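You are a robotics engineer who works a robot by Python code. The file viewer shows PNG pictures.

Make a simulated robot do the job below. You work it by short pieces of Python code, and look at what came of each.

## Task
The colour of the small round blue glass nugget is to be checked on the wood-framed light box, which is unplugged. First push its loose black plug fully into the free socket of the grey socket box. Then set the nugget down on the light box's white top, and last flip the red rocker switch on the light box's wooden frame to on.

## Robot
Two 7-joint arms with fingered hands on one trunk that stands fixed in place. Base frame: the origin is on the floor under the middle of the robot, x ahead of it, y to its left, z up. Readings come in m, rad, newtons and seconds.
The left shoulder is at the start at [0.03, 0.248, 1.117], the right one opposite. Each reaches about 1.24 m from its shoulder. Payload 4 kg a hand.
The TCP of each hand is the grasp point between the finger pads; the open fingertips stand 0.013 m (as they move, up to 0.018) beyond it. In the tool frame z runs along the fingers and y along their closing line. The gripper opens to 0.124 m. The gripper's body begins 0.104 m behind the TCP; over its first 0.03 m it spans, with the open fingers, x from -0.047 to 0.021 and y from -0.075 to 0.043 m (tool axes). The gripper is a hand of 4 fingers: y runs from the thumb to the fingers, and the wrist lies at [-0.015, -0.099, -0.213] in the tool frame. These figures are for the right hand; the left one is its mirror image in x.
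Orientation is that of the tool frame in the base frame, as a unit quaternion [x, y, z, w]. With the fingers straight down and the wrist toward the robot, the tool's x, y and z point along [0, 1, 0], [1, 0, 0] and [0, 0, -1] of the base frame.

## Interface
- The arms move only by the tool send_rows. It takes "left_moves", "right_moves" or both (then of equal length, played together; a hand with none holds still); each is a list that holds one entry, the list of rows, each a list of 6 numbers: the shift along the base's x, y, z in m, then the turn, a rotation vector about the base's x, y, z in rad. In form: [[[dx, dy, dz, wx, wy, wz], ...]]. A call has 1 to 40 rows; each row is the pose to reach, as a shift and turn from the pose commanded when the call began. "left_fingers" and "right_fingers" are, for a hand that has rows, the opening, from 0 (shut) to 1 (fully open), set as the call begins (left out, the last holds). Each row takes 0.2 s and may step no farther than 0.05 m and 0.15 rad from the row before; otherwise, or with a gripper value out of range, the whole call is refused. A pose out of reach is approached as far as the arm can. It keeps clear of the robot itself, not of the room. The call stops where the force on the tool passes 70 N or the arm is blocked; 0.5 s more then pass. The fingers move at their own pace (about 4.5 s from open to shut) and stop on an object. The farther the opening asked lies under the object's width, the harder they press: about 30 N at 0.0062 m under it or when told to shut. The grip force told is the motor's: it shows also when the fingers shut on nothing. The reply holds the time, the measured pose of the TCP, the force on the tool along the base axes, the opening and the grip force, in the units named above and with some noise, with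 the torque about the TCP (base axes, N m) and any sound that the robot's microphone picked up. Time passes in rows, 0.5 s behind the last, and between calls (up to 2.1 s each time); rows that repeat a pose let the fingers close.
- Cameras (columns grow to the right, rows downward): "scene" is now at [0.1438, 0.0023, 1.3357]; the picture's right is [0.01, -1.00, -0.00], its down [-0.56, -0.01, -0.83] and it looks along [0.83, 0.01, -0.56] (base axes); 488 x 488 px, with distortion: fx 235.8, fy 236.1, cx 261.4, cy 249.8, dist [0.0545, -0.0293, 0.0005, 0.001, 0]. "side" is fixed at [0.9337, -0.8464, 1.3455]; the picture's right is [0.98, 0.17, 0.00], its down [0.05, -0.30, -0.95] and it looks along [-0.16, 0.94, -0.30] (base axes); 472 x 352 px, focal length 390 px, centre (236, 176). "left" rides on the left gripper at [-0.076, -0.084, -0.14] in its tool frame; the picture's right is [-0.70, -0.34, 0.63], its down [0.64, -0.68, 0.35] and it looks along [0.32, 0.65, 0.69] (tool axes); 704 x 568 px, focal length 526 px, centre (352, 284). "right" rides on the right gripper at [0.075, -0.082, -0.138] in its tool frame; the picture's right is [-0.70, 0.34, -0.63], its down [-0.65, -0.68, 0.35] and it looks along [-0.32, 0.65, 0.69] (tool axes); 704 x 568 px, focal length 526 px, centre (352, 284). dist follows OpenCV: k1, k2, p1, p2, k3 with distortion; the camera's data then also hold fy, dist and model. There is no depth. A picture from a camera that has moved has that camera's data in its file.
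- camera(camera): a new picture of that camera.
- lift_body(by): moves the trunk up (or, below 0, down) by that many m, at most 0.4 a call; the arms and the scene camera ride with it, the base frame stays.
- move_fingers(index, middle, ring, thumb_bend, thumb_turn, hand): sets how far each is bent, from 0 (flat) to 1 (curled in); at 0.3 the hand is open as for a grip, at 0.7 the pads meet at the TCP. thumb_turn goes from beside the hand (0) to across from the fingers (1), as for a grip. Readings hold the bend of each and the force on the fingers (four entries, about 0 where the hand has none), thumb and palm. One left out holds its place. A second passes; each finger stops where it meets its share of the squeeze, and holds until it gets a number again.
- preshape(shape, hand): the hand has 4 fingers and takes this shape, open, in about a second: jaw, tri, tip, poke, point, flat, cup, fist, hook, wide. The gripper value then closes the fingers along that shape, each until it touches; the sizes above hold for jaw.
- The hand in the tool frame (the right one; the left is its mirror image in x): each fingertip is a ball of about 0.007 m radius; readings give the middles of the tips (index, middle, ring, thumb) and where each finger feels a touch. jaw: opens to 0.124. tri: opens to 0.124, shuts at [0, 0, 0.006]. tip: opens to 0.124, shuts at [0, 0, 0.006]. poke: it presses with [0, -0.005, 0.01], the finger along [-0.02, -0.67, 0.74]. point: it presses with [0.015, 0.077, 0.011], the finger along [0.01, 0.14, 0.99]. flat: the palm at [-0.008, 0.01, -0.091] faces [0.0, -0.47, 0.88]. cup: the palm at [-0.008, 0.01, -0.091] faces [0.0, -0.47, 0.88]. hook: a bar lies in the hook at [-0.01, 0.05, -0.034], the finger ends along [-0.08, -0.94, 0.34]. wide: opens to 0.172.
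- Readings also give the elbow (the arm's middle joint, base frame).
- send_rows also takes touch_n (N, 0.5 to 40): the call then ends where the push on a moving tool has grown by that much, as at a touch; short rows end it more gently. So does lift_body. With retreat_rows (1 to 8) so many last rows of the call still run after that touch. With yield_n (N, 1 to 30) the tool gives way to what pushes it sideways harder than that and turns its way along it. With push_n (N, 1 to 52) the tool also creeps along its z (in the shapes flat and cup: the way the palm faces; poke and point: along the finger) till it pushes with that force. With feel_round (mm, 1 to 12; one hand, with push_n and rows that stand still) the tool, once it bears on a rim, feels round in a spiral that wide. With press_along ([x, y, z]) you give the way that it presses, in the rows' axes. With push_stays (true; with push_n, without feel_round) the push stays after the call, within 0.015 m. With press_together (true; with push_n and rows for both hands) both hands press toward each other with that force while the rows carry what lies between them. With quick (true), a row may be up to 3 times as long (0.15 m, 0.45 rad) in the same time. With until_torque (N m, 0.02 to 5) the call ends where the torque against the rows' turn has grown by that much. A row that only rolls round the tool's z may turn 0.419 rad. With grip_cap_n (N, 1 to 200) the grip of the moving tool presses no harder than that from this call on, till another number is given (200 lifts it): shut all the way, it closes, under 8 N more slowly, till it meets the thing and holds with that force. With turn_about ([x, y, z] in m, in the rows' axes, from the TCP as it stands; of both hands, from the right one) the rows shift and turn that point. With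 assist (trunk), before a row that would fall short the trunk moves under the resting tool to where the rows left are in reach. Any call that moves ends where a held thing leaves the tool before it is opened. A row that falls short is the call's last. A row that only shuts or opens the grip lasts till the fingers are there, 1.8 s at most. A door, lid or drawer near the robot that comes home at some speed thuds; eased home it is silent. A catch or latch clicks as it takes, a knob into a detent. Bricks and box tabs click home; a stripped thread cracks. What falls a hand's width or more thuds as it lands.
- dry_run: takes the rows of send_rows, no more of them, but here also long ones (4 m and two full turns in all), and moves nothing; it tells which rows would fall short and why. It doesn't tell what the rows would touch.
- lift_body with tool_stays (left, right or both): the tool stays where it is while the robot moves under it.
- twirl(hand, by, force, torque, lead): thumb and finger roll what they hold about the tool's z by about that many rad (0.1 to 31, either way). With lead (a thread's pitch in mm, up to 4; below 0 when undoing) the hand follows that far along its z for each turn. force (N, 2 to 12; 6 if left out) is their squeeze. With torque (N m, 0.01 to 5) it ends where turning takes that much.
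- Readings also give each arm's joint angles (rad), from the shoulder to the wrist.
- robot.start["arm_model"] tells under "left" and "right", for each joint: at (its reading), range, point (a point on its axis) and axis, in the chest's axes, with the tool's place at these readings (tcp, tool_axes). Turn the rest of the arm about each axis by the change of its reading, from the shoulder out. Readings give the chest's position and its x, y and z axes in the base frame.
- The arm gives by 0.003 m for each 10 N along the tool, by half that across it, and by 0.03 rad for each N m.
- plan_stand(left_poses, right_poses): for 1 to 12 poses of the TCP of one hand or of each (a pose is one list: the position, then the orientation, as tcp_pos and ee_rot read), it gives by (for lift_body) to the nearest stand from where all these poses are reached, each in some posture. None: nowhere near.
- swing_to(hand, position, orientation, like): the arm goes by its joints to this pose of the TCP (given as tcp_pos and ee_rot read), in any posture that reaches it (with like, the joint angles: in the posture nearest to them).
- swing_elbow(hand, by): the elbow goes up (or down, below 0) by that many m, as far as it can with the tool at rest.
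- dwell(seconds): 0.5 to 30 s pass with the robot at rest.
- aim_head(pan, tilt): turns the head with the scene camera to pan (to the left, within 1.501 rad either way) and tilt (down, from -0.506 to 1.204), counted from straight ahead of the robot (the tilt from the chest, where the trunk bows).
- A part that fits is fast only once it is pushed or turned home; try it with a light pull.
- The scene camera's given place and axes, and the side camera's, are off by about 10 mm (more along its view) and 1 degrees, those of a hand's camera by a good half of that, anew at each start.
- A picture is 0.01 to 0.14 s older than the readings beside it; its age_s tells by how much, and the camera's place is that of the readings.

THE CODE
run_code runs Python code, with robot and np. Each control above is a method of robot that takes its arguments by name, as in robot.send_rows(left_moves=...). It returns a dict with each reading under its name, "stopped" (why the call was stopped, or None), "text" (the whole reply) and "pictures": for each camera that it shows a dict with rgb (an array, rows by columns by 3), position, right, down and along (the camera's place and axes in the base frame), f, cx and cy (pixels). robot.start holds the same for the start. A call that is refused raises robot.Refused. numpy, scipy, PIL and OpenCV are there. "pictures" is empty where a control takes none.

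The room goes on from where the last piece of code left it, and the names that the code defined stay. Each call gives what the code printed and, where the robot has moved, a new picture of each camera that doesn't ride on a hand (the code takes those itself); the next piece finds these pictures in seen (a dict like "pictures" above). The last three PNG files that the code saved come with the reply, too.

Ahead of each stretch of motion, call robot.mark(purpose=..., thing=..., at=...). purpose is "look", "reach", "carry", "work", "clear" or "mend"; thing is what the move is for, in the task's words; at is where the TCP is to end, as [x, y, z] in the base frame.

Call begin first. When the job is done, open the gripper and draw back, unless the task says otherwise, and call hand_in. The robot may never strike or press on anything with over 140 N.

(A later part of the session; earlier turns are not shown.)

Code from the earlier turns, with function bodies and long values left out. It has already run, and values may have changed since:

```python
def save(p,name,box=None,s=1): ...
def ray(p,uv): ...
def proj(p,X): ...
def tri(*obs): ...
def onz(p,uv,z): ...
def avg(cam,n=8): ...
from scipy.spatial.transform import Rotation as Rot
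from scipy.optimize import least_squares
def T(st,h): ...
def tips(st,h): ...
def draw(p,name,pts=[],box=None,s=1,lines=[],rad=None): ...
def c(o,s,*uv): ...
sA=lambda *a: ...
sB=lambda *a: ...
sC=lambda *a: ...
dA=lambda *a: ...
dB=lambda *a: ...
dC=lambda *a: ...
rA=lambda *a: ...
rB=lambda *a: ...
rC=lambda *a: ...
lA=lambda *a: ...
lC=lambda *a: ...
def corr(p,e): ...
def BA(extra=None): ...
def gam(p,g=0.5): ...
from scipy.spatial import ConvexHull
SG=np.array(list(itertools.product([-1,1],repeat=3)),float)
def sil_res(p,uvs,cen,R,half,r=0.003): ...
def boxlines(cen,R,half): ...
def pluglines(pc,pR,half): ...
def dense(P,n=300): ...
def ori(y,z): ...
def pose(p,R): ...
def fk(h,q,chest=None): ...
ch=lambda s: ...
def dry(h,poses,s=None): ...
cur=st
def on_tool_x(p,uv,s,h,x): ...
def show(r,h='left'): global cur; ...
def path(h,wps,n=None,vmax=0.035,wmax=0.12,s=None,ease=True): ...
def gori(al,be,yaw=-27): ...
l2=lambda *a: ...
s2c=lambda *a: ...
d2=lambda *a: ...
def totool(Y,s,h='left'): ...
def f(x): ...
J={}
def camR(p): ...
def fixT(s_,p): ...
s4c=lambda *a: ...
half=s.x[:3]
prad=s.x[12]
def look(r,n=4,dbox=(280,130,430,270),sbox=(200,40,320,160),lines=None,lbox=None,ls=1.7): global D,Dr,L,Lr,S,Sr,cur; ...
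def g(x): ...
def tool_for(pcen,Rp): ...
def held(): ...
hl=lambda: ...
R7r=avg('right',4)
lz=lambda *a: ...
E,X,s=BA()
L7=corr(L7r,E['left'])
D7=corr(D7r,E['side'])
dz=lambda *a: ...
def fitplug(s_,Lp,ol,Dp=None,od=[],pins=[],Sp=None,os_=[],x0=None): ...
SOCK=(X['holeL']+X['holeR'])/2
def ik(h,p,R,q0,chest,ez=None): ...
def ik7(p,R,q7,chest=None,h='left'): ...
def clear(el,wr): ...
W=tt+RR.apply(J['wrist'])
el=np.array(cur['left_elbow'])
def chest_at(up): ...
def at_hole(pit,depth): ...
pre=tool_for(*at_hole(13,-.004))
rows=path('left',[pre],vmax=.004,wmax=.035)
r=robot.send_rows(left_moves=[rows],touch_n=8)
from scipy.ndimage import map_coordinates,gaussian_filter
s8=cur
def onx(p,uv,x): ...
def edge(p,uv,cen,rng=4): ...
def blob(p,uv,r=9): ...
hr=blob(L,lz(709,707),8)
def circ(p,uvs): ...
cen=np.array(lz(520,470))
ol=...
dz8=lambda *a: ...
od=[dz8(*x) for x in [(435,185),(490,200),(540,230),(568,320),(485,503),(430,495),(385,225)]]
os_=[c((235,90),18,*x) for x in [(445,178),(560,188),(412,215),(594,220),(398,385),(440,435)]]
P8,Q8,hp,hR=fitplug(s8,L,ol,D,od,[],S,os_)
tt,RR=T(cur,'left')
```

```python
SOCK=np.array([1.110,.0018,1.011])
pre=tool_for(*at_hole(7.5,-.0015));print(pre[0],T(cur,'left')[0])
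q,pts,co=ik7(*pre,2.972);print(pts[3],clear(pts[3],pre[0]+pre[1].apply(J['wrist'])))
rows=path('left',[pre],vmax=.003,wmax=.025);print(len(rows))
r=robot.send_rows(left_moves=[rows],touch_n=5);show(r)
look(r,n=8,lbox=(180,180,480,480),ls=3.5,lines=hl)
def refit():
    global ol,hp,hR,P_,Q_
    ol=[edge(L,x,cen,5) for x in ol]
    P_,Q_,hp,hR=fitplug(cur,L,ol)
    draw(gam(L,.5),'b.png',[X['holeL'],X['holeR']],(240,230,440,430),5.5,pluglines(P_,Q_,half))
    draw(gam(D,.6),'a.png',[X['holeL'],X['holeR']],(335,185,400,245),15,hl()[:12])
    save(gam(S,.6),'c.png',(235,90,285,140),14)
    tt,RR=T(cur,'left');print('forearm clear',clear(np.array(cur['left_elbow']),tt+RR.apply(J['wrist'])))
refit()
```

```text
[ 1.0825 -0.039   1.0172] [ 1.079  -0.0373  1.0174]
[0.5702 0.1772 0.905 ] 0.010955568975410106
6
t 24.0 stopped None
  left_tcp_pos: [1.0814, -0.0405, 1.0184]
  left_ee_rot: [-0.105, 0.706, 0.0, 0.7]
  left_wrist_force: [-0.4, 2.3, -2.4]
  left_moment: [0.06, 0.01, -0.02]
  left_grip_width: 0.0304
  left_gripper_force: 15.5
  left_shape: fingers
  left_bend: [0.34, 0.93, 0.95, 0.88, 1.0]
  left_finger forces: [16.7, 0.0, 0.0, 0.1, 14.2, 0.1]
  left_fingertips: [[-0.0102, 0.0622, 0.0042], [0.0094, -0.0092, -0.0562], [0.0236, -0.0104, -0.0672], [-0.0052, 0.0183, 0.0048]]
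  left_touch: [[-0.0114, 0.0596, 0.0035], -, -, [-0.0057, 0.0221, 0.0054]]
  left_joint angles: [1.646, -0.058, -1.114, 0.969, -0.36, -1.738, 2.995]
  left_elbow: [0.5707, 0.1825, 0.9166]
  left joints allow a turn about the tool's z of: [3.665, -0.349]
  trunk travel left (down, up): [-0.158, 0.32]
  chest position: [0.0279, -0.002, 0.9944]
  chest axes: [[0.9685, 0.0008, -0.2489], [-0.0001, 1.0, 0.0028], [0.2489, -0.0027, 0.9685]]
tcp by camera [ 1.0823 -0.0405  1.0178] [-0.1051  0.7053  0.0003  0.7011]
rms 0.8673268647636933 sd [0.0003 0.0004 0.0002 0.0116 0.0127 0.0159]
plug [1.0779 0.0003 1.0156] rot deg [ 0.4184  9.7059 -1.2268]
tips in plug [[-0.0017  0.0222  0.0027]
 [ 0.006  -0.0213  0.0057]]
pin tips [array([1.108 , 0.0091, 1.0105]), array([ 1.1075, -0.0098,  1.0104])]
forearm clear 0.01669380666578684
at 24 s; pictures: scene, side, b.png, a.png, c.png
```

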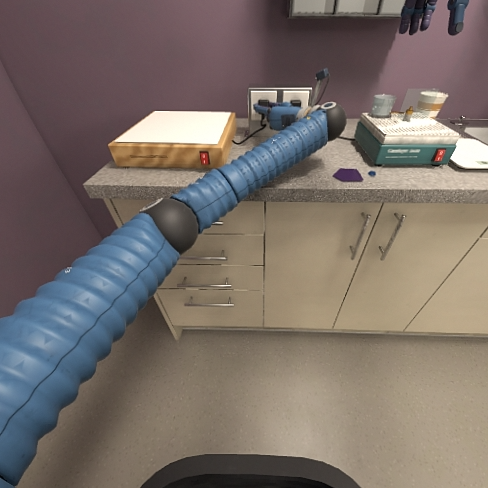

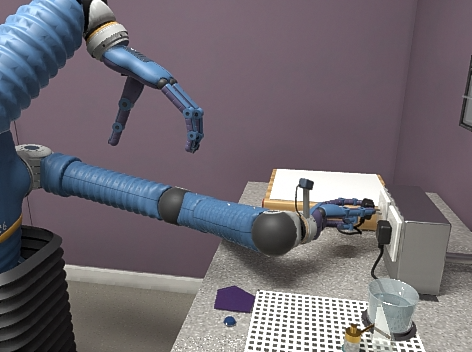

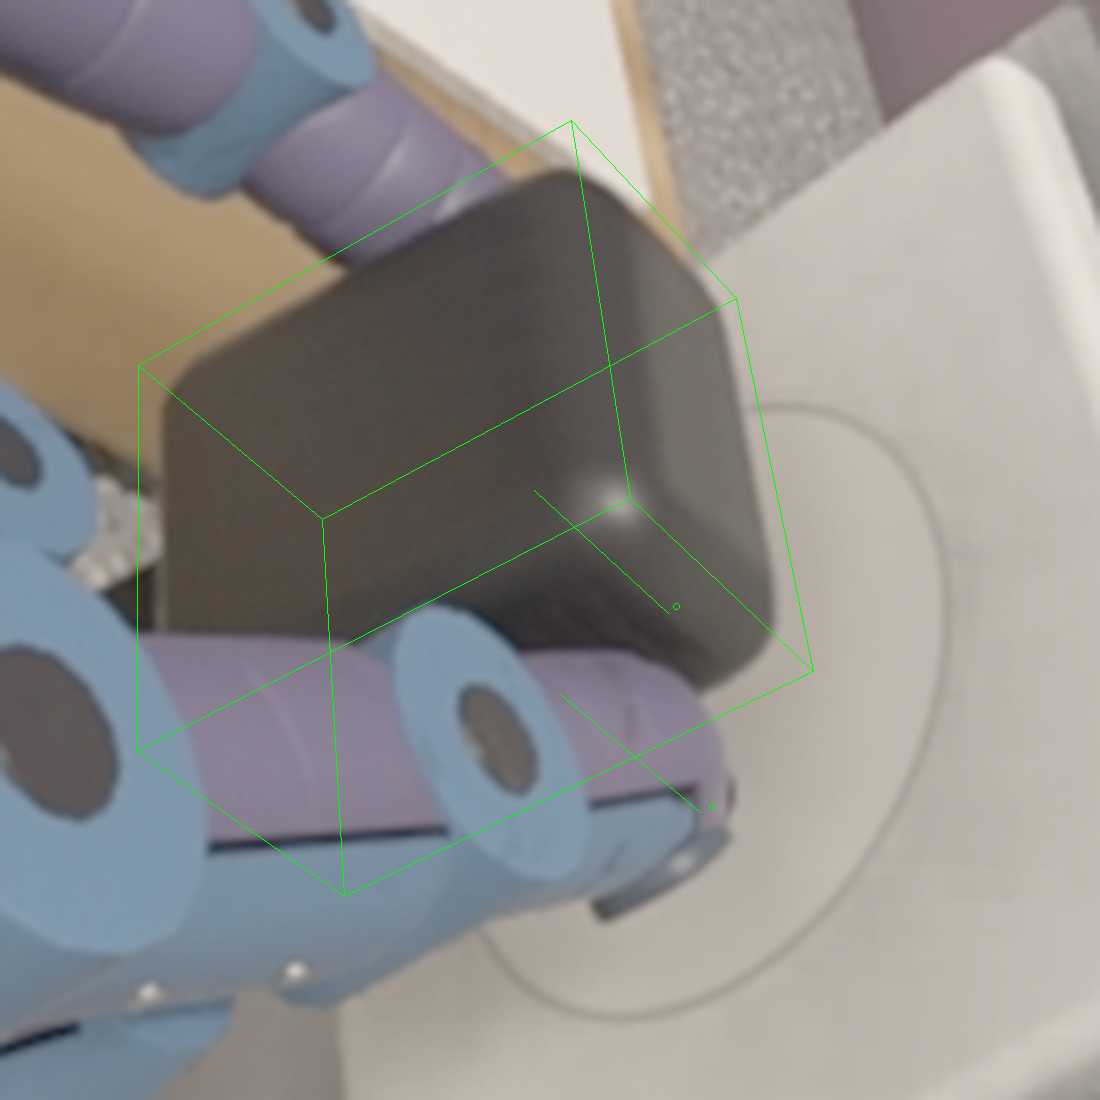

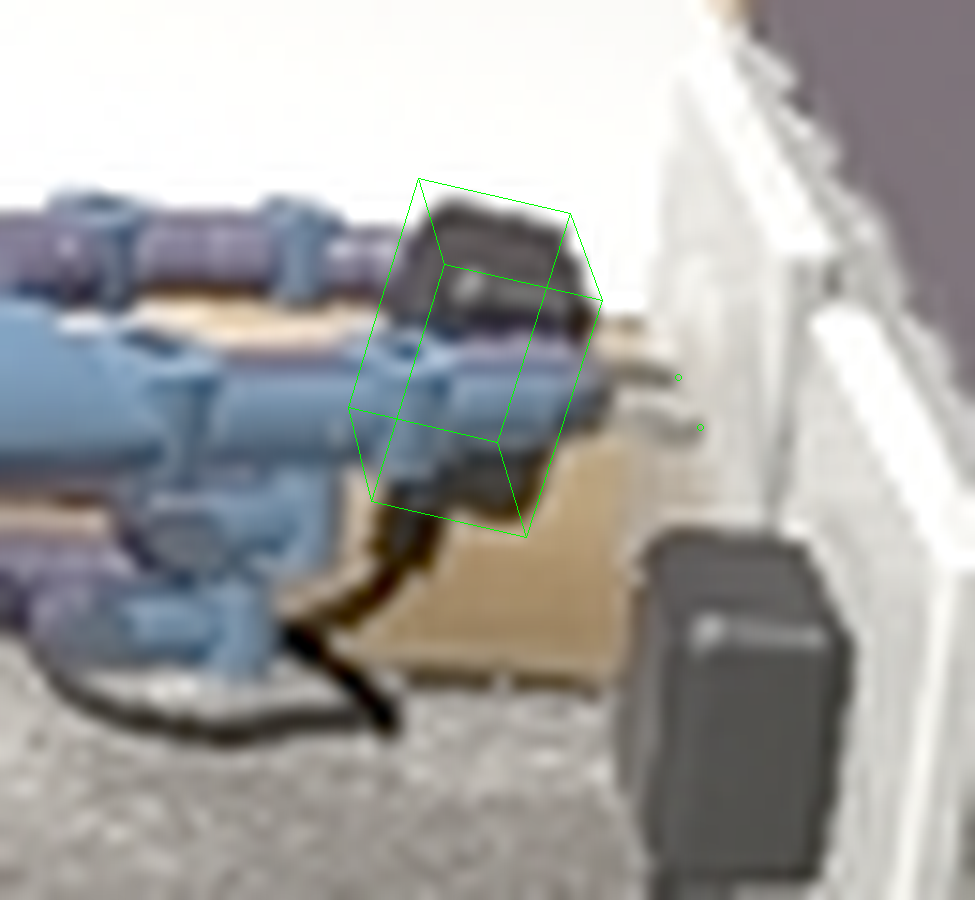

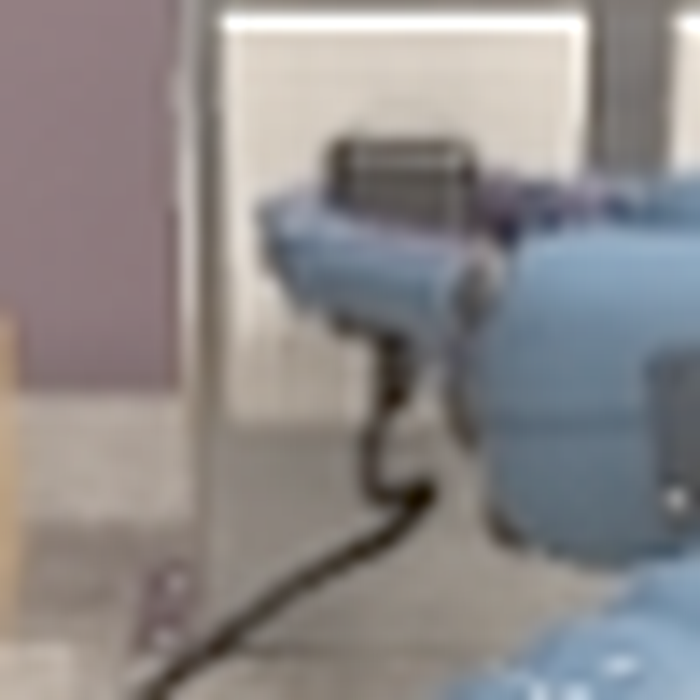

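```python
ly=lambda *a:c((240,230),5.5,*a)
def ring(p,uvs):
    Q=lambda x:np.array([onx(p,uv,x)[1:] for uv in uvs])
    s=least_squares(lambda x:np.r_[(np.linalg.norm(Q(x[0])-x[1:],axis=1)-.025)/.0002,(x[0]-1.1098)/.001],[1.11,0,1.01],x_scale=.01);return s.x
SK=ring(L,[ly(*x) for x in [(790,405),(880,440),(935,530),(945,630),(915,770),(850,885),(740,985),(620,1020),(530,990),(485,940)]]);print(SK)
tipc=P_+Q_.apply([half[0]+.017,0,0]);e=SK-tipc;print(e)
dy,dzz=e[1],e[2]
robot.mark(purpose='work',thing='loose black plug',at=[1.103,-0.039,1.012])
rows=[[.0005,dy*.6,dzz*.6,0,0,0],[.0012,dy,dzz,0,0,0],[.0024,dy,dzz,0,0,0],[.0036,dy,dzz,0,0,0],[.0048,dy,dzz,0,0,0],[.006,dy,dzz-.0003,0,0,0],[.007,dy,dzz-.0008,0,0,0]]
if np.abs(e[1:]).max()<.004:
    r=robot.send_rows(left_moves=[[list(map(float,x)) for x in rows]],touch_n=5);show(r)
    look(r,n=8,lbox=(180,180,480,480),ls=3.5,lines=hl);refit()
```

```text
[1.1089 0.0013 1.0101]
[ 0.0031  0.0016 -0.0007]
t 25.6 stopped None
  left_tcp_pos: [1.0872, -0.0401, 1.0174]
  left_ee_rot: [-0.104, 0.706, 0.001, 0.701]
  left_wrist_force: [-3.9, 1.1, -0.8]
  left_moment: [0.08, 0.02, 0.13]
  left_grip_width: 0.0304
  left_gripper_force: 16.4
  left_shape: fingers
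  left_bend: [0.34, 0.93, 0.95, 0.88, 1.0]
  left_finger forces: [16.7, 0.1, 0.0, 0.1, 15.8, 0.0]
  left_fingertips: [[-0.0102, 0.0622, 0.0042], [0.0094, -0.0092, -0.0562], [0.0236, -0.0104, -0.0672], [-0.0052, 0.0183, 0.0048]]
  left_touch: [[-0.0104, 0.0586, 0.0027], -, -, [-0.0064, 0.023, 0.0056]]
  left_joint angles: [1.648, -0.065, -1.112, 0.944, -0.363, -1.724, 2.998]
  left_elbow: [0.5724, 0.1837, 0.9172]
  left joints allow a turn about the tool's z of: [3.665, -0.349]
  trunk travel left (down, up): [-0.158, 0.32]
  chest position: [0.0275, -0.0022, 0.9944]
  chest axes: [[0.9686, 0.0007, -0.2485], [0.0001, 1.0, 0.003], [0.2485, -0.003, 0.9686]]
tcp by camera [ 1.0885 -0.0395  1.0163] [-0.1045  0.7052  0.0015  0.7013]
rms 1.8985192793954453 sd [0.0003 0.0004 0.0002 0.0111 0.0121 0.0139]
plug [1.0829 0.0007 1.015 ] rot deg [-0.1324  9.3624 -3.5497]
tips in plug [[-0.0014  0.0228  0.0023]
 [ 0.0082 -0.0203  0.005 ]]
pin tips [array([1.1132, 0.0083, 1.01  ]), array([ 1.1121, -0.0107,  1.0102])]
forearm clear 0.014912593761180967
at 26 s; pictures: scene, side, b.png, a.png, c.png
```

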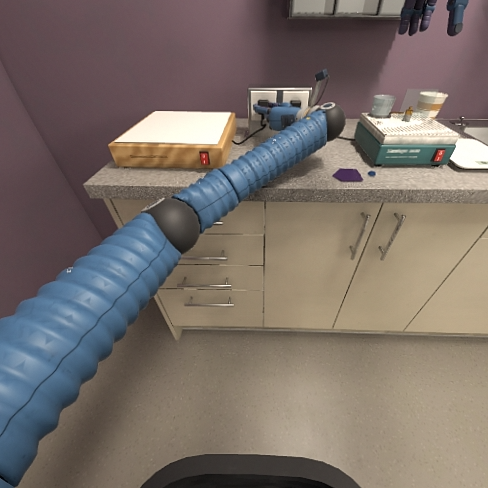

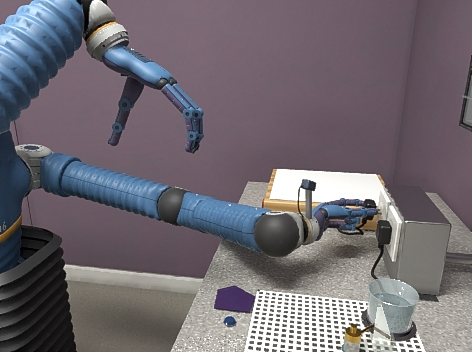

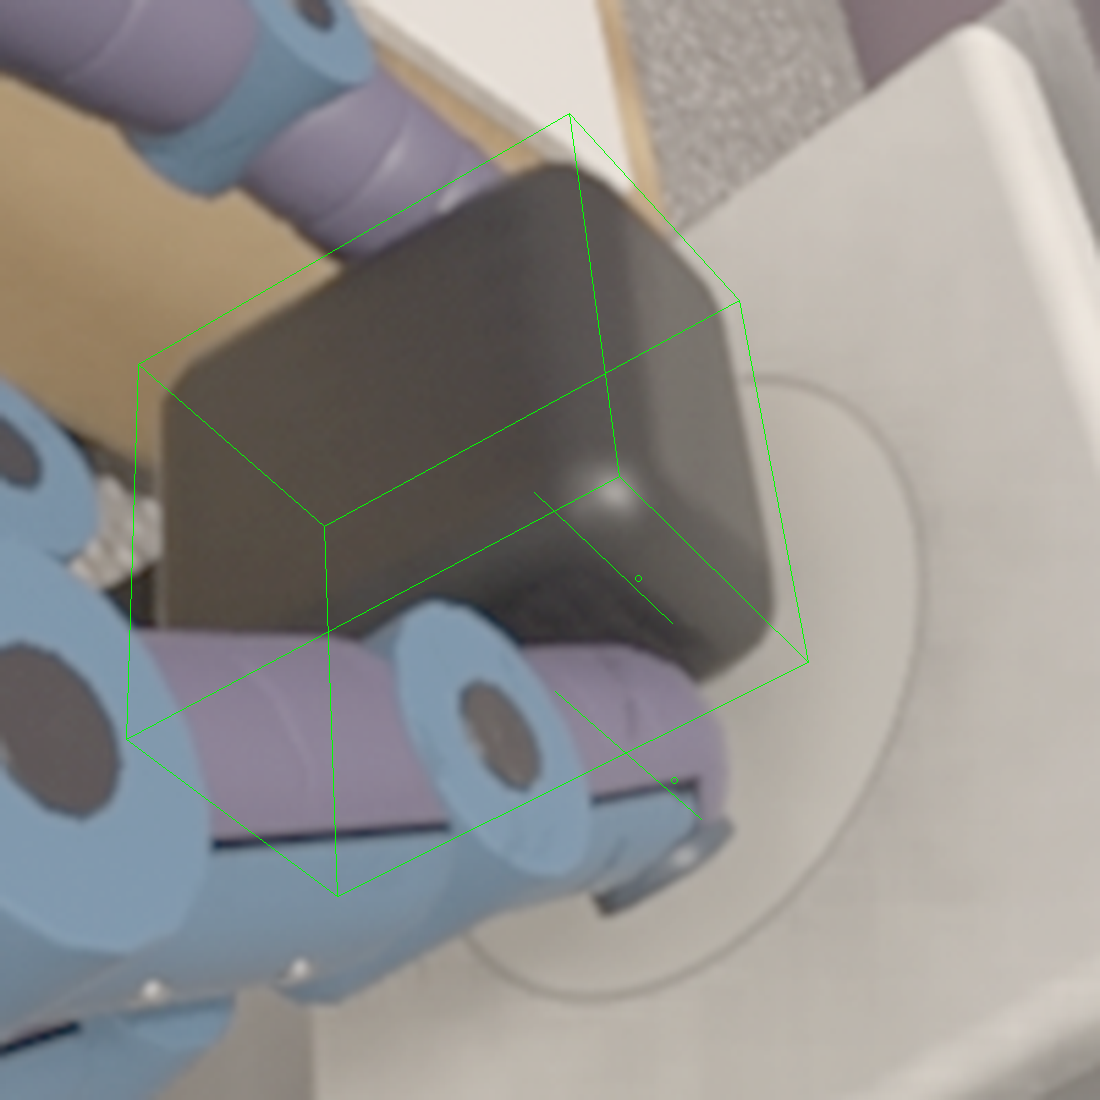

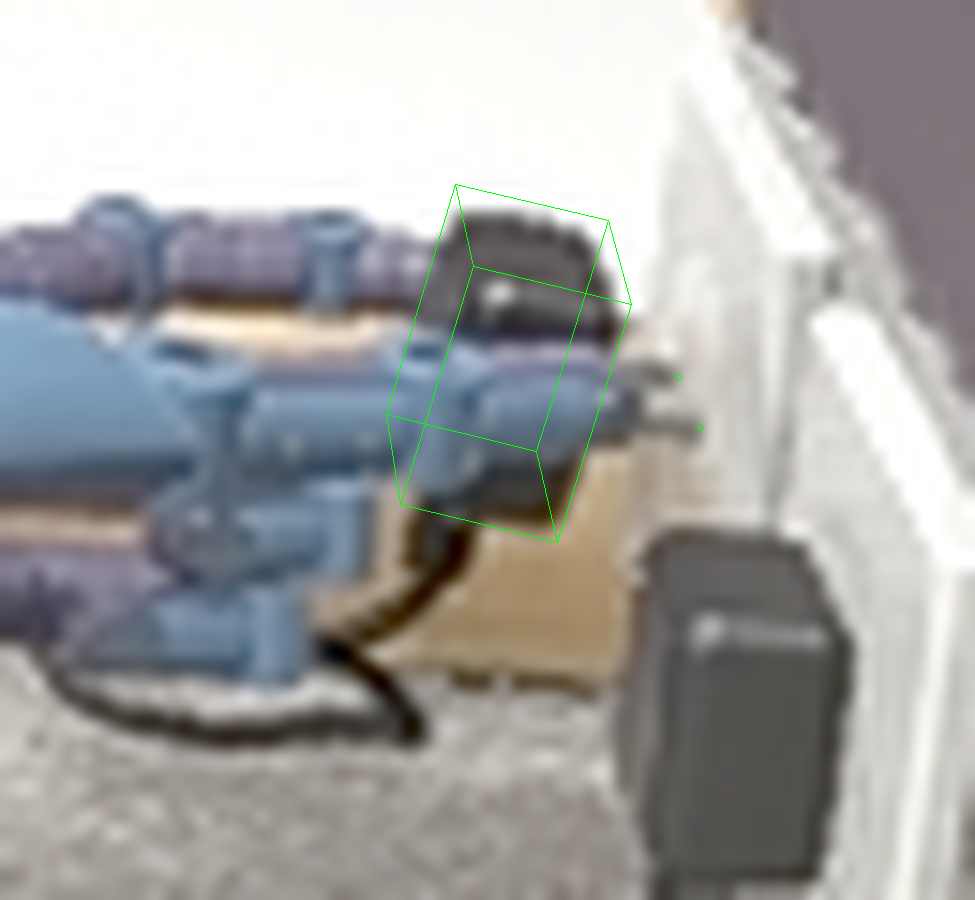

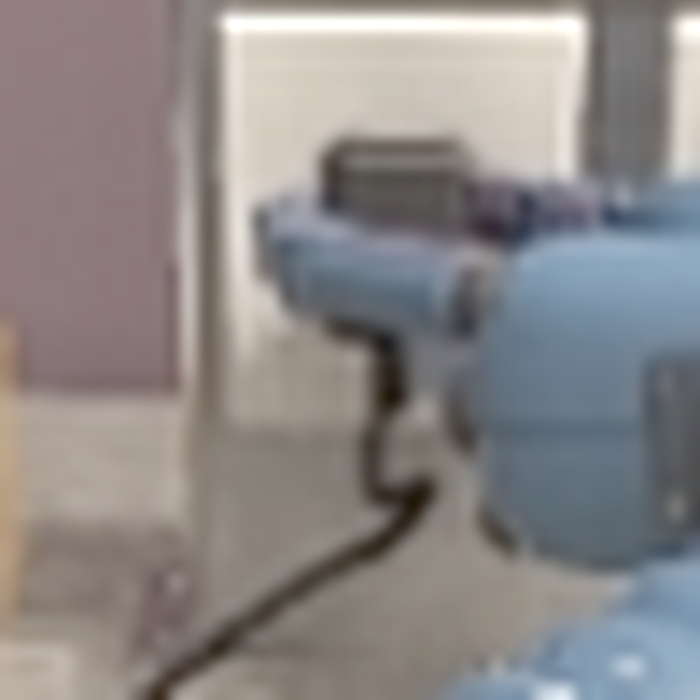

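```python
print(np.round(sil_res(L,ol,P_,Q_,half,prad),2))
ol=[edge(L,ly(*x),cen) for x in [(562,162),(520,172),(450,207),(380,247),(310,287),(240,328),(185,365),(164,405),(162,440),(600,180),(650,222),(705,280),(727,330),(745,420),(760,500),(773,590),(768,632),(735,664)]]
P_,Q_,hp,hR=fitplug(cur,L,ol)
n=8
rows=[[.0045*(i/n)**1.5,.0005*i/n,-.0048*i/n,0,.012*i/n,0] for i in range(1,n+1)]
r=robot.send_rows(left_moves=[rows],touch_n=10);show(r)
look(r,n=8,lbox=(180,180,480,480),ls=3.5,lines=hl);refit()
```

```text
[-0.56  0.43  0.54  0.15  0.01 -1.08 -0.17 -0.91  3.1  -0.21  0.57  0.16 -0.14  0.59  0.71  0.12  0.55]
rms 0.6275183080491683 sd [0.0004 0.0004 0.0003 0.0112 0.0117 0.0158]
plug [1.084  0.0018 1.0144] rot deg [ 0.144   8.9218 -1.2332]
tips in plug [[-0.0017  0.0216  0.0027]
 [ 0.0061 -0.0218  0.0054]]
pin tips [array([1.1141, 0.0107, 1.0097]), array([ 1.1137, -0.0083,  1.0097])]
t 27.4 stopped None
  left_tcp_pos: [1.0891, -0.0404, 1.0141]
  left_ee_rot: [-0.111, 0.707, 0.003, 0.699]
  left_wrist_force: [-9.7, -1.3, 1.3]
  left_moment: [0.17, 0.01, 0.29]
  left_grip_width: 0.0304
  left_gripper_force: 16.8
  left_shape: fingers
  left_bend: [0.34, 0.93, 0.95, 0.89, 1.0]
  left_finger forces: [16.2, 0.0, 0.0, 0.1, 17.0, 0.0]
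  left_fingertips: [[-0.0109, 0.0635, 0.0023], [0.0094, -0.0092, -0.0562], [0.0236, -0.0104, -0.0672], [-0.0065, 0.0181, 0.0036]]
  left_touch: [[-0.011, 0.0595, 0.0029], -, -, [-0.0075, 0.0236, 0.0051]]
  left_joint angles: [1.648, -0.079, -1.105, 0.916, -0.367, -1.717, 3.005]
  left_elbow: [0.5742, 0.1755, 0.9192]
  left joints allow a turn about the tool's z of: [3.665, -0.349]
  the left forearm leant on something, up to 15 N
  trunk travel left (down, up): [-0.158, 0.32]
  chest position: [0.0259, -0.0031, 0.9939]
  chest axes: [[0.969, 0.0007, -0.2471], [0.0, 1.0, 0.0029], [0.2471, -0.0028, 0.969]]
tcp by camera [ 1.0905 -0.0407  1.0131] [-0.1096  0.7056  0.0037  0.7001]
rms 0.9986515196355951 sd [0.0004 0.0004 0.0003 0.0119 0.0126 0.0158]
plug [1.0852 0.0009 1.0115] rot deg [-1.2847  5.1049 -1.372 ]
tips in plug [[-0.0034  0.0222  0.0031]
 [ 0.006  -0.0224  0.0053]]
pin tips [array([1.1155, 0.0097, 1.0086]), array([ 1.1151, -0.0093,  1.009 ])]
forearm clear 0.014154538059789161
at 27 s; pictures: scene, side, b.png, a.png, c.png
```

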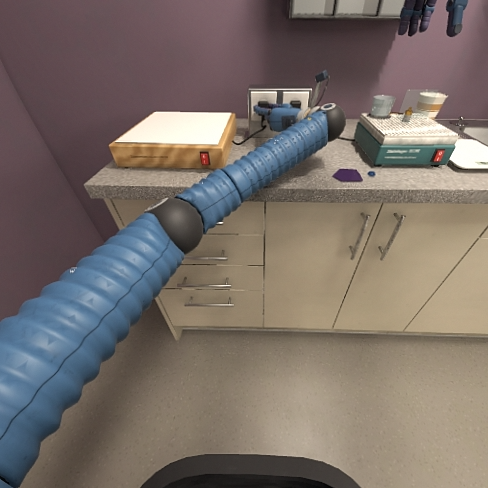

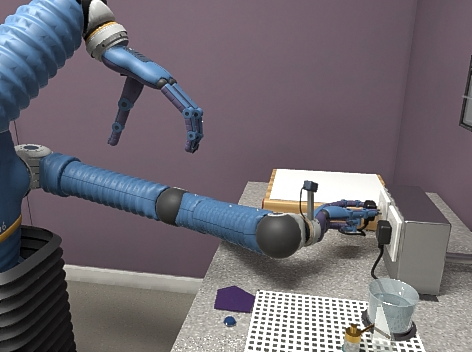

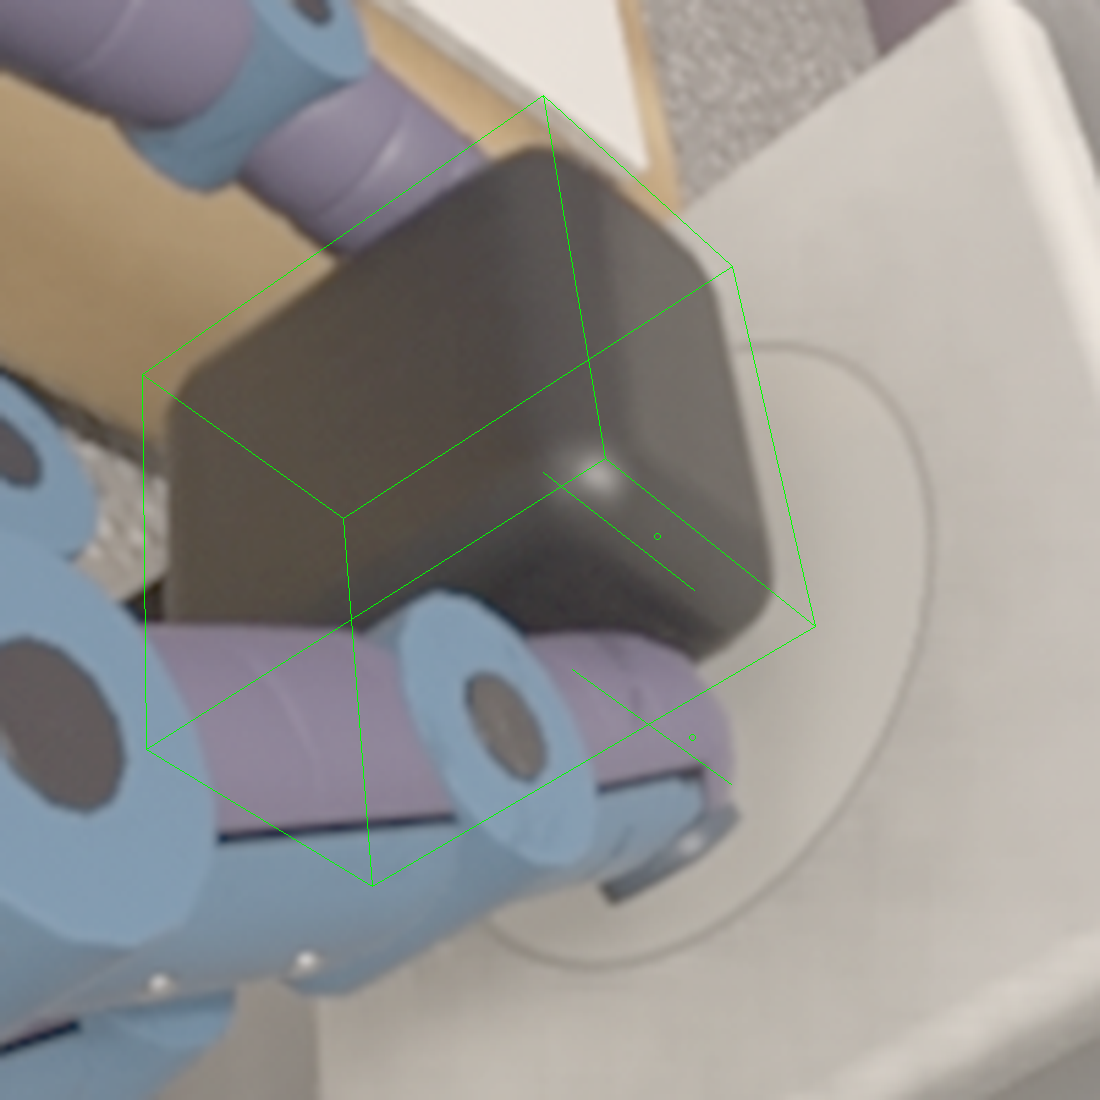

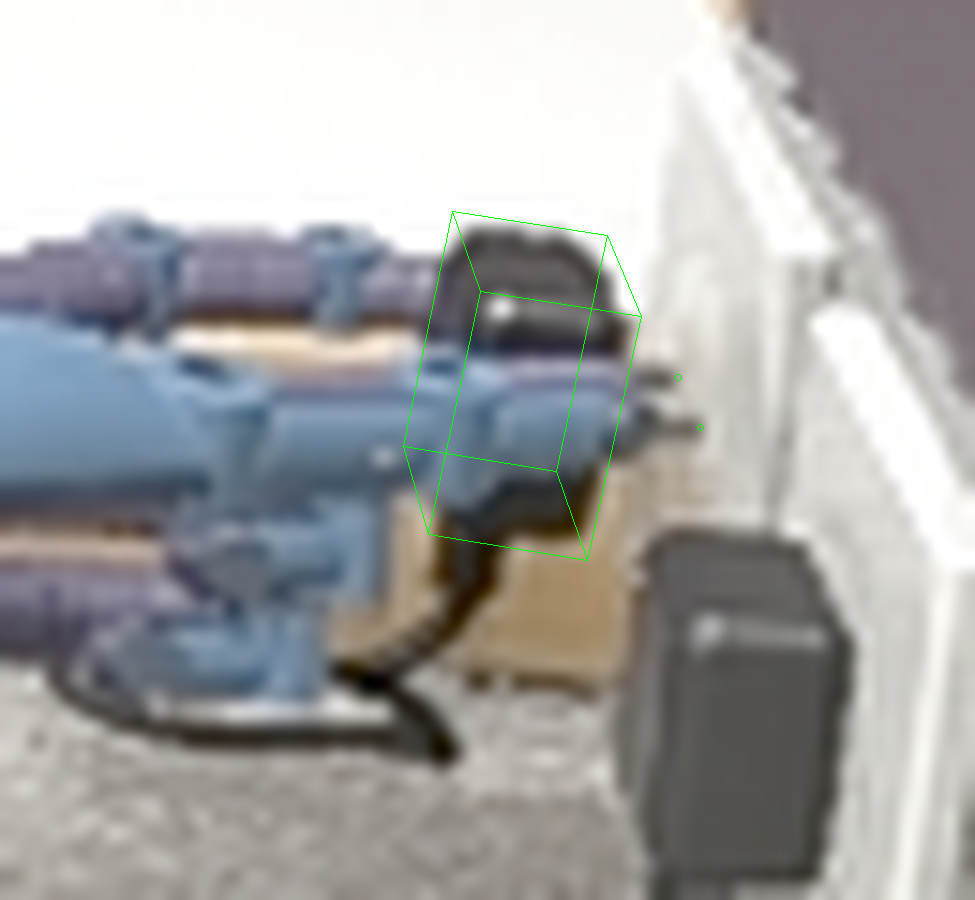

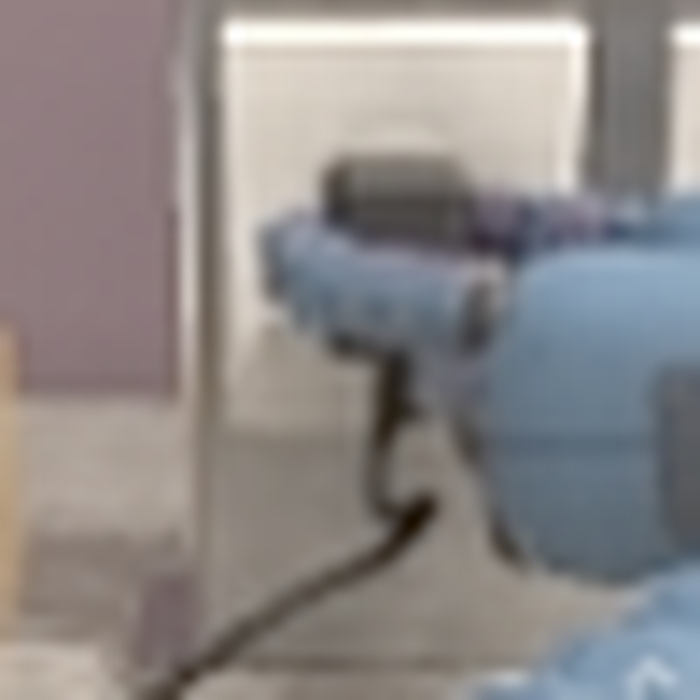

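```python
tt,RR=T(cur,'left');pv=tips(cur,'left')[[0,3]].mean(0)-tt;print(pv)
robot.mark(purpose='mend',thing='loose black plug',at=[1.091,-0.040,1.011])
n=6
rows=[[.0005*i/n,.0003*i/n,-.0018*(i/n)**2,.015*i/n,.11*i/n,0] for i in range(1,n+1)]
r=robot.send_rows(left_moves=[rows],turn_about=pv.tolist(),touch_n=10);show(r)
look(r,n=8,lbox=(180,180,480,480),ls=3.5,lines=hl)
def outline(p,P0,Q0):
    C=P0+Q0.apply(SG*(half-prad));Q=np.array([proj(p,x) for x in C]);V=Q[ConvexHull(Q).vertices]
    rp=prad*p['f']/((P0-p['position'])@p['along']);out=[];m=V.mean(0)
    for a,b in zip(V,np.roll(V,-1,0)):
        d=b-a;n_=np.array([d[1],-d[0]])/np.linalg.norm(d)
        if n_@(a-m)<0:n_=-n_
        for t in(0,.25,.5,.75,1):
            uv=a+t*d+n_*rp
            if uv[1]<318 or (uv[0]>371 and uv[1]<352): out.append((uv,n_))
    return out
def refit(P0=None,Q0=None):
    global ol,hp,hR,P_,Q_
    P0=P_ if P0 is None else P0;Q0=Q_ if Q0 is None else Q0
    import io,contextlib
    for rng in(8,4,2.5):
        ol=[edge(L,uv,uv-n_,rng) for uv,n_ in outline(L,P0,Q0)]
        with contextlib.redirect_stdout(io.StringIO()):
            P0,Q0,_,_=fitplug(cur,L,ol,x0=(P0,Q0))
            e=np.abs(sil_res(L,ol,P0,Q0,half,prad));ol=[o for o,x in zip(ol,e) if x<max(1.,2.5*np.median(e))]
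            P0,Q0,_,_=fitplug(cur,L,ol,x0=(P0,Q0))
    P_,Q_,hp,hR=fitplug(cur,L,ol,x0=(P0,Q0));print(len(ol))
    draw(gam(L,.5),'b.png',[X['holeL'],X['holeR']],(240,230,440,430),5.5,pluglines(P_,Q_,half))
    draw(gam(D,.6),'a.png',[X['holeL'],X['holeR']],(335,185,400,245),15,hl()[:12])
    save(gam(S,.6),'c.png',(235,90,285,140),14)
    tt,RR=T(cur,'left');print('forearm clear',clear(np.array(cur['left_elbow']),tt+RR.apply(J['wrist'])))
refit()
```

```text
[-0.0036  0.0416  0.0025]
t 29.1 stopped None
  left_tcp_pos: [1.0891, -0.0405, 1.0103]
  left_ee_rot: [-0.101, 0.743, 0.015, 0.661]
  left_wrist_force: [-8.5, -0.4, 3.9]
  left_moment: [0.19, -0.1, 0.26]
  left_grip_width: 0.0304
  left_gripper_force: 16.8
  left_shape: fingers
  left_bend: [0.34, 0.93, 0.95, 0.89, 1.0]
  left_finger forces: [16.2, 0.0, 0.1, 0.0, 17.1, 0.0]
  left_fingertips: [[-0.0109, 0.0635, 0.0023], [0.0094, -0.0092, -0.0562], [0.0236, -0.0104, -0.0672], [-0.0073, 0.0179, 0.0043]]
  left_touch: [[-0.0104, 0.0595, 0.0039], -, -, [-0.0079, 0.0238, 0.0046]]
  left_joint angles: [1.737, -0.051, -1.258, 0.911, -0.127, -1.759, 2.991]
  left_elbow: [0.5759, 0.1898, 0.9543]
  left joints allow a turn about the tool's z of: [3.491, -0.524]
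  the left forearm leant on something, up to 9 N
  trunk travel left (down, up): [-0.158, 0.32]
  chest position: [0.0273, -0.0029, 0.9952]
  chest axes: [[0.9687, 0.0008, -0.2482], [0.0, 1.0, 0.0033], [0.2482, -0.0032, 0.9687]]
tcp by camera [ 1.0913 -0.0397  1.0099] [-0.0999  0.7422  0.0148  0.6625]
rms 0.7335704151456967 sd [0.0004 0.0005 0.0003 0.0108 0.0099 0.0133]
plug [1.0874 0.0023 1.0097] rot deg [0.0746 0.4237 0.1955]
tips in plug [[-0.0033  0.0219  0.0037]
 [ 0.0058 -0.0229  0.005 ]]
pin tips [array([1.1176, 0.0119, 1.0095]), array([ 1.1176, -0.0071,  1.0095])]
17
forearm clear 0.03826720224439778
at 29 s; pictures: scene, side, b.png, a.png, c.png
```

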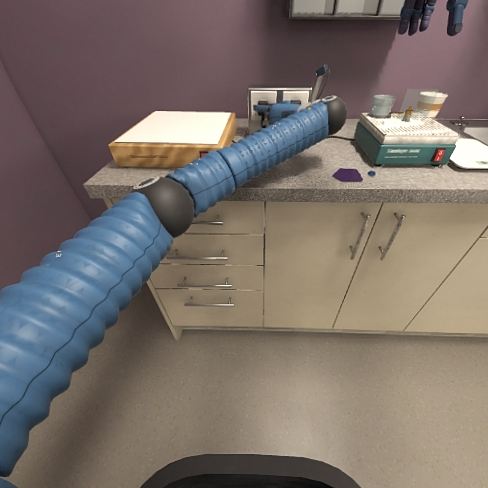

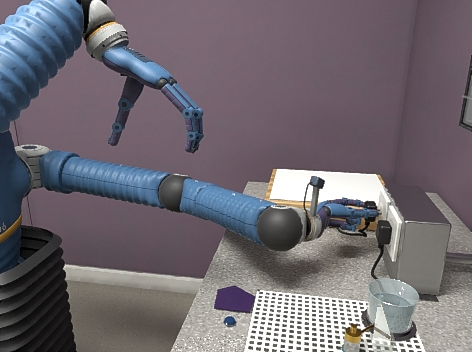

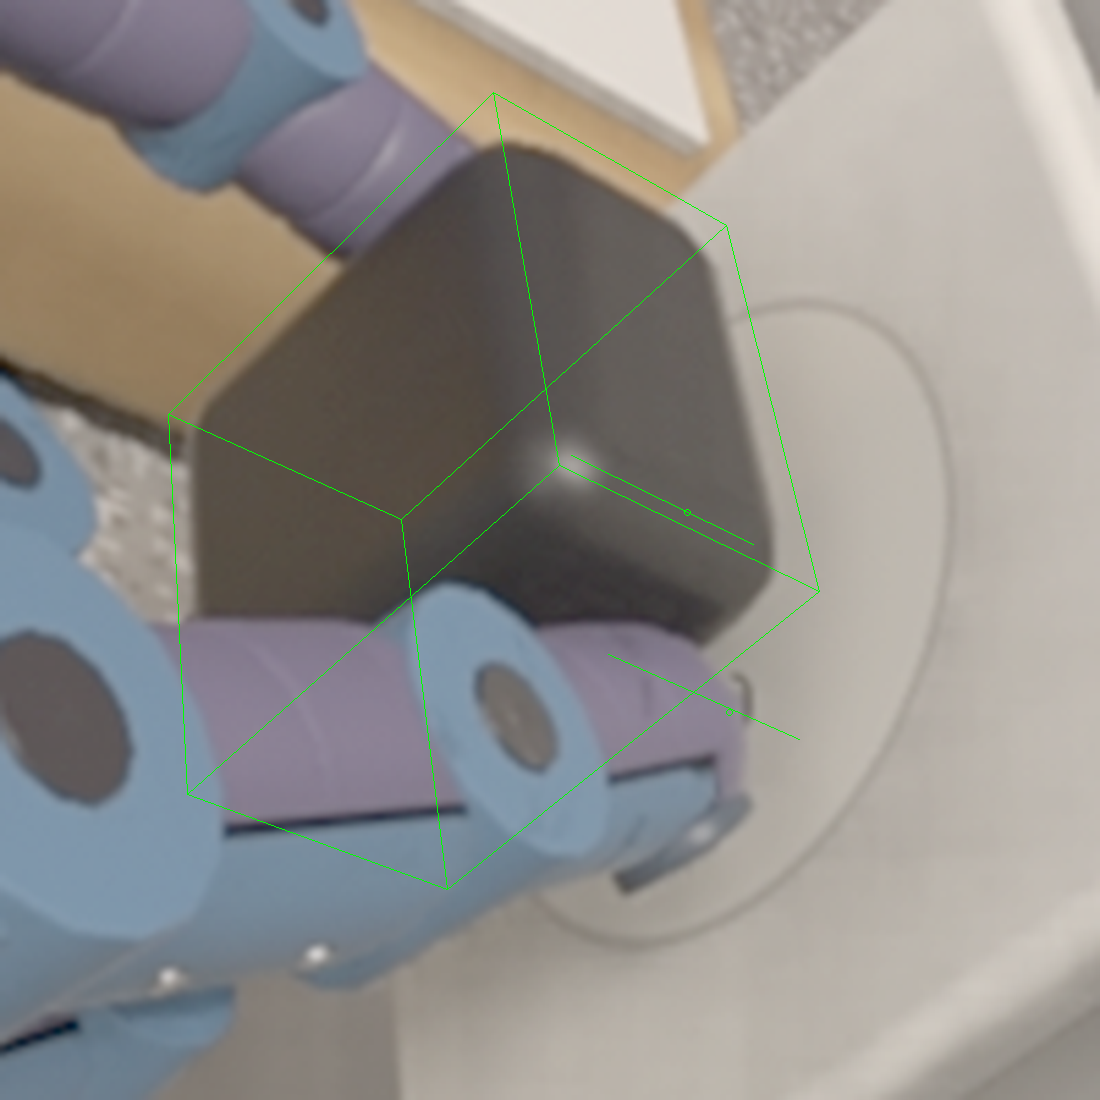

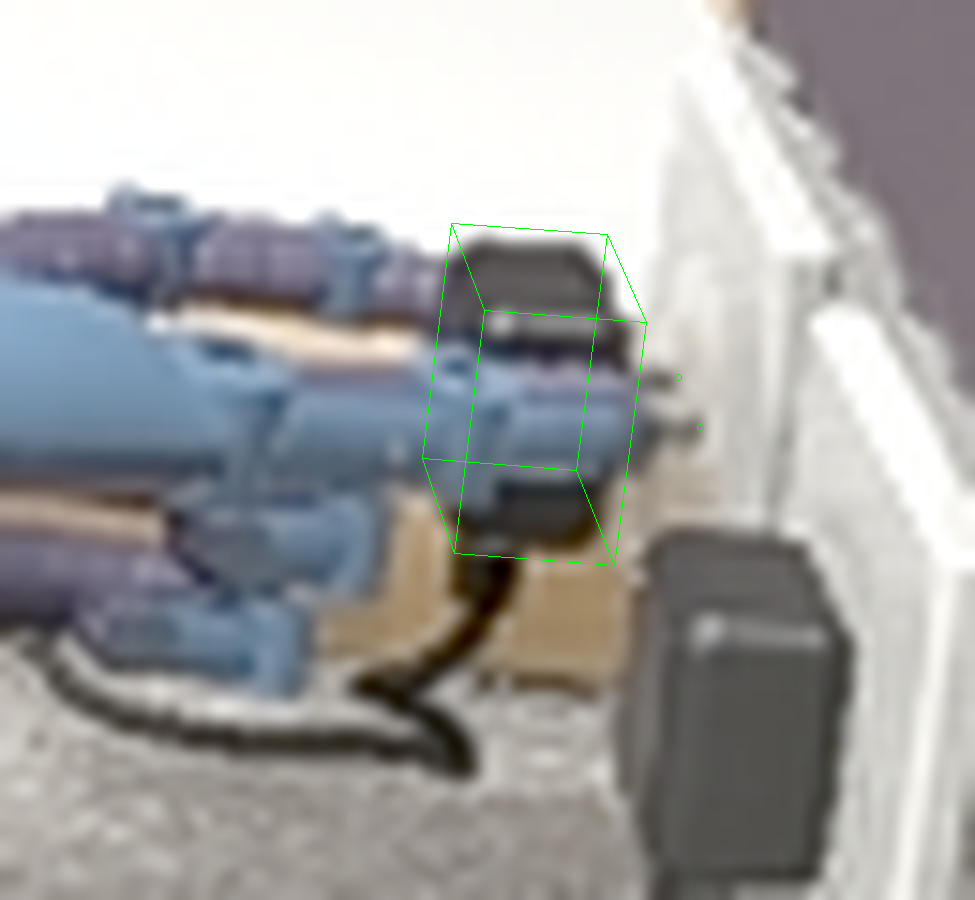

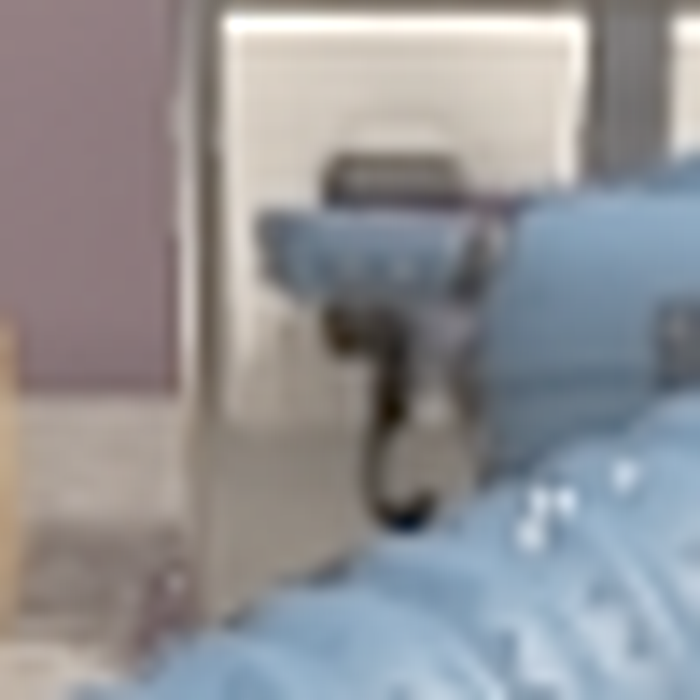

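```python
robot.mark(purpose='work',thing='loose black plug',at=[1.103,-0.040,1.011])
n=10
rows=[[.0135*i/n,.0003*i/n,.001*i/n,0,0,0] for i in range(1,n+1)]
r=robot.send_rows(left_moves=[rows],touch_n=14);show(r)
look(r,n=8,lbox=(180,180,480,480),ls=3.5,lines=hl);refit(*held())
```

```text
t 31.6 stopped None
  left_tcp_pos: [1.0994, -0.0435, 1.0126]
  left_ee_rot: [-0.105, 0.743, 0.018, 0.661]
  left_wrist_force: [-20.0, -3.2, 3.2]
  left_moment: [0.21, -0.12, 0.78]
  left_grip_width: 0.0304
  left_gripper_force: 17.9
  left_shape: fingers
  left_bend: [0.33, 0.93, 0.95, 0.9, 1.0]
  left_finger forces: [15.7, 0.0, 0.1, 0.1, 20.6, 0.0]
  left_fingertips: [[-0.0112, 0.0647, 0.003], [0.0094, -0.0092, -0.0562], [0.0236, -0.0104, -0.0672], [-0.0071, 0.0201, 0.003]]
  left_touch: [[-0.0097, 0.0622, 0.0019], -, -, [-0.0077, 0.0234, 0.005]]
  left_joint angles: [1.754, -0.079, -1.279, 0.84, -0.103, -1.733, 3.007]
  left_elbow: [0.5747, 0.1723, 0.9631]
  left joints allow a turn about the tool's z of: [3.491, -0.524]
  trunk travel left (down, up): [-0.158, 0.32]
  chest position: [0.0258, -0.0029, 0.9949]
  chest axes: [[0.969, 0.0009, -0.2469], [0.0, 1.0, 0.0036], [0.2469, -0.0035, 0.969]]
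tcp by camera [ 1.0999 -0.0425  1.0118] [-0.1061  0.7419  0.0191  0.6618]
rms 0.7434512564033726 sd [0.0003 0.0005 0.0003 0.0168 0.0101 0.0198]
plug [1.0926 0.0011 1.0108] rot deg [-0.407   0.9347  0.9888]
tips in plug [[-0.0002  0.0216  0.0046]
 [ 0.0067 -0.0226  0.0054]]
pin tips [array([1.1227, 0.0111, 1.0102]), array([ 1.123 , -0.0079,  1.0103])]
16
forearm clear 0.04297094329772401
at 32 s; pictures: scene, side, b.png, a.png, c.png
```

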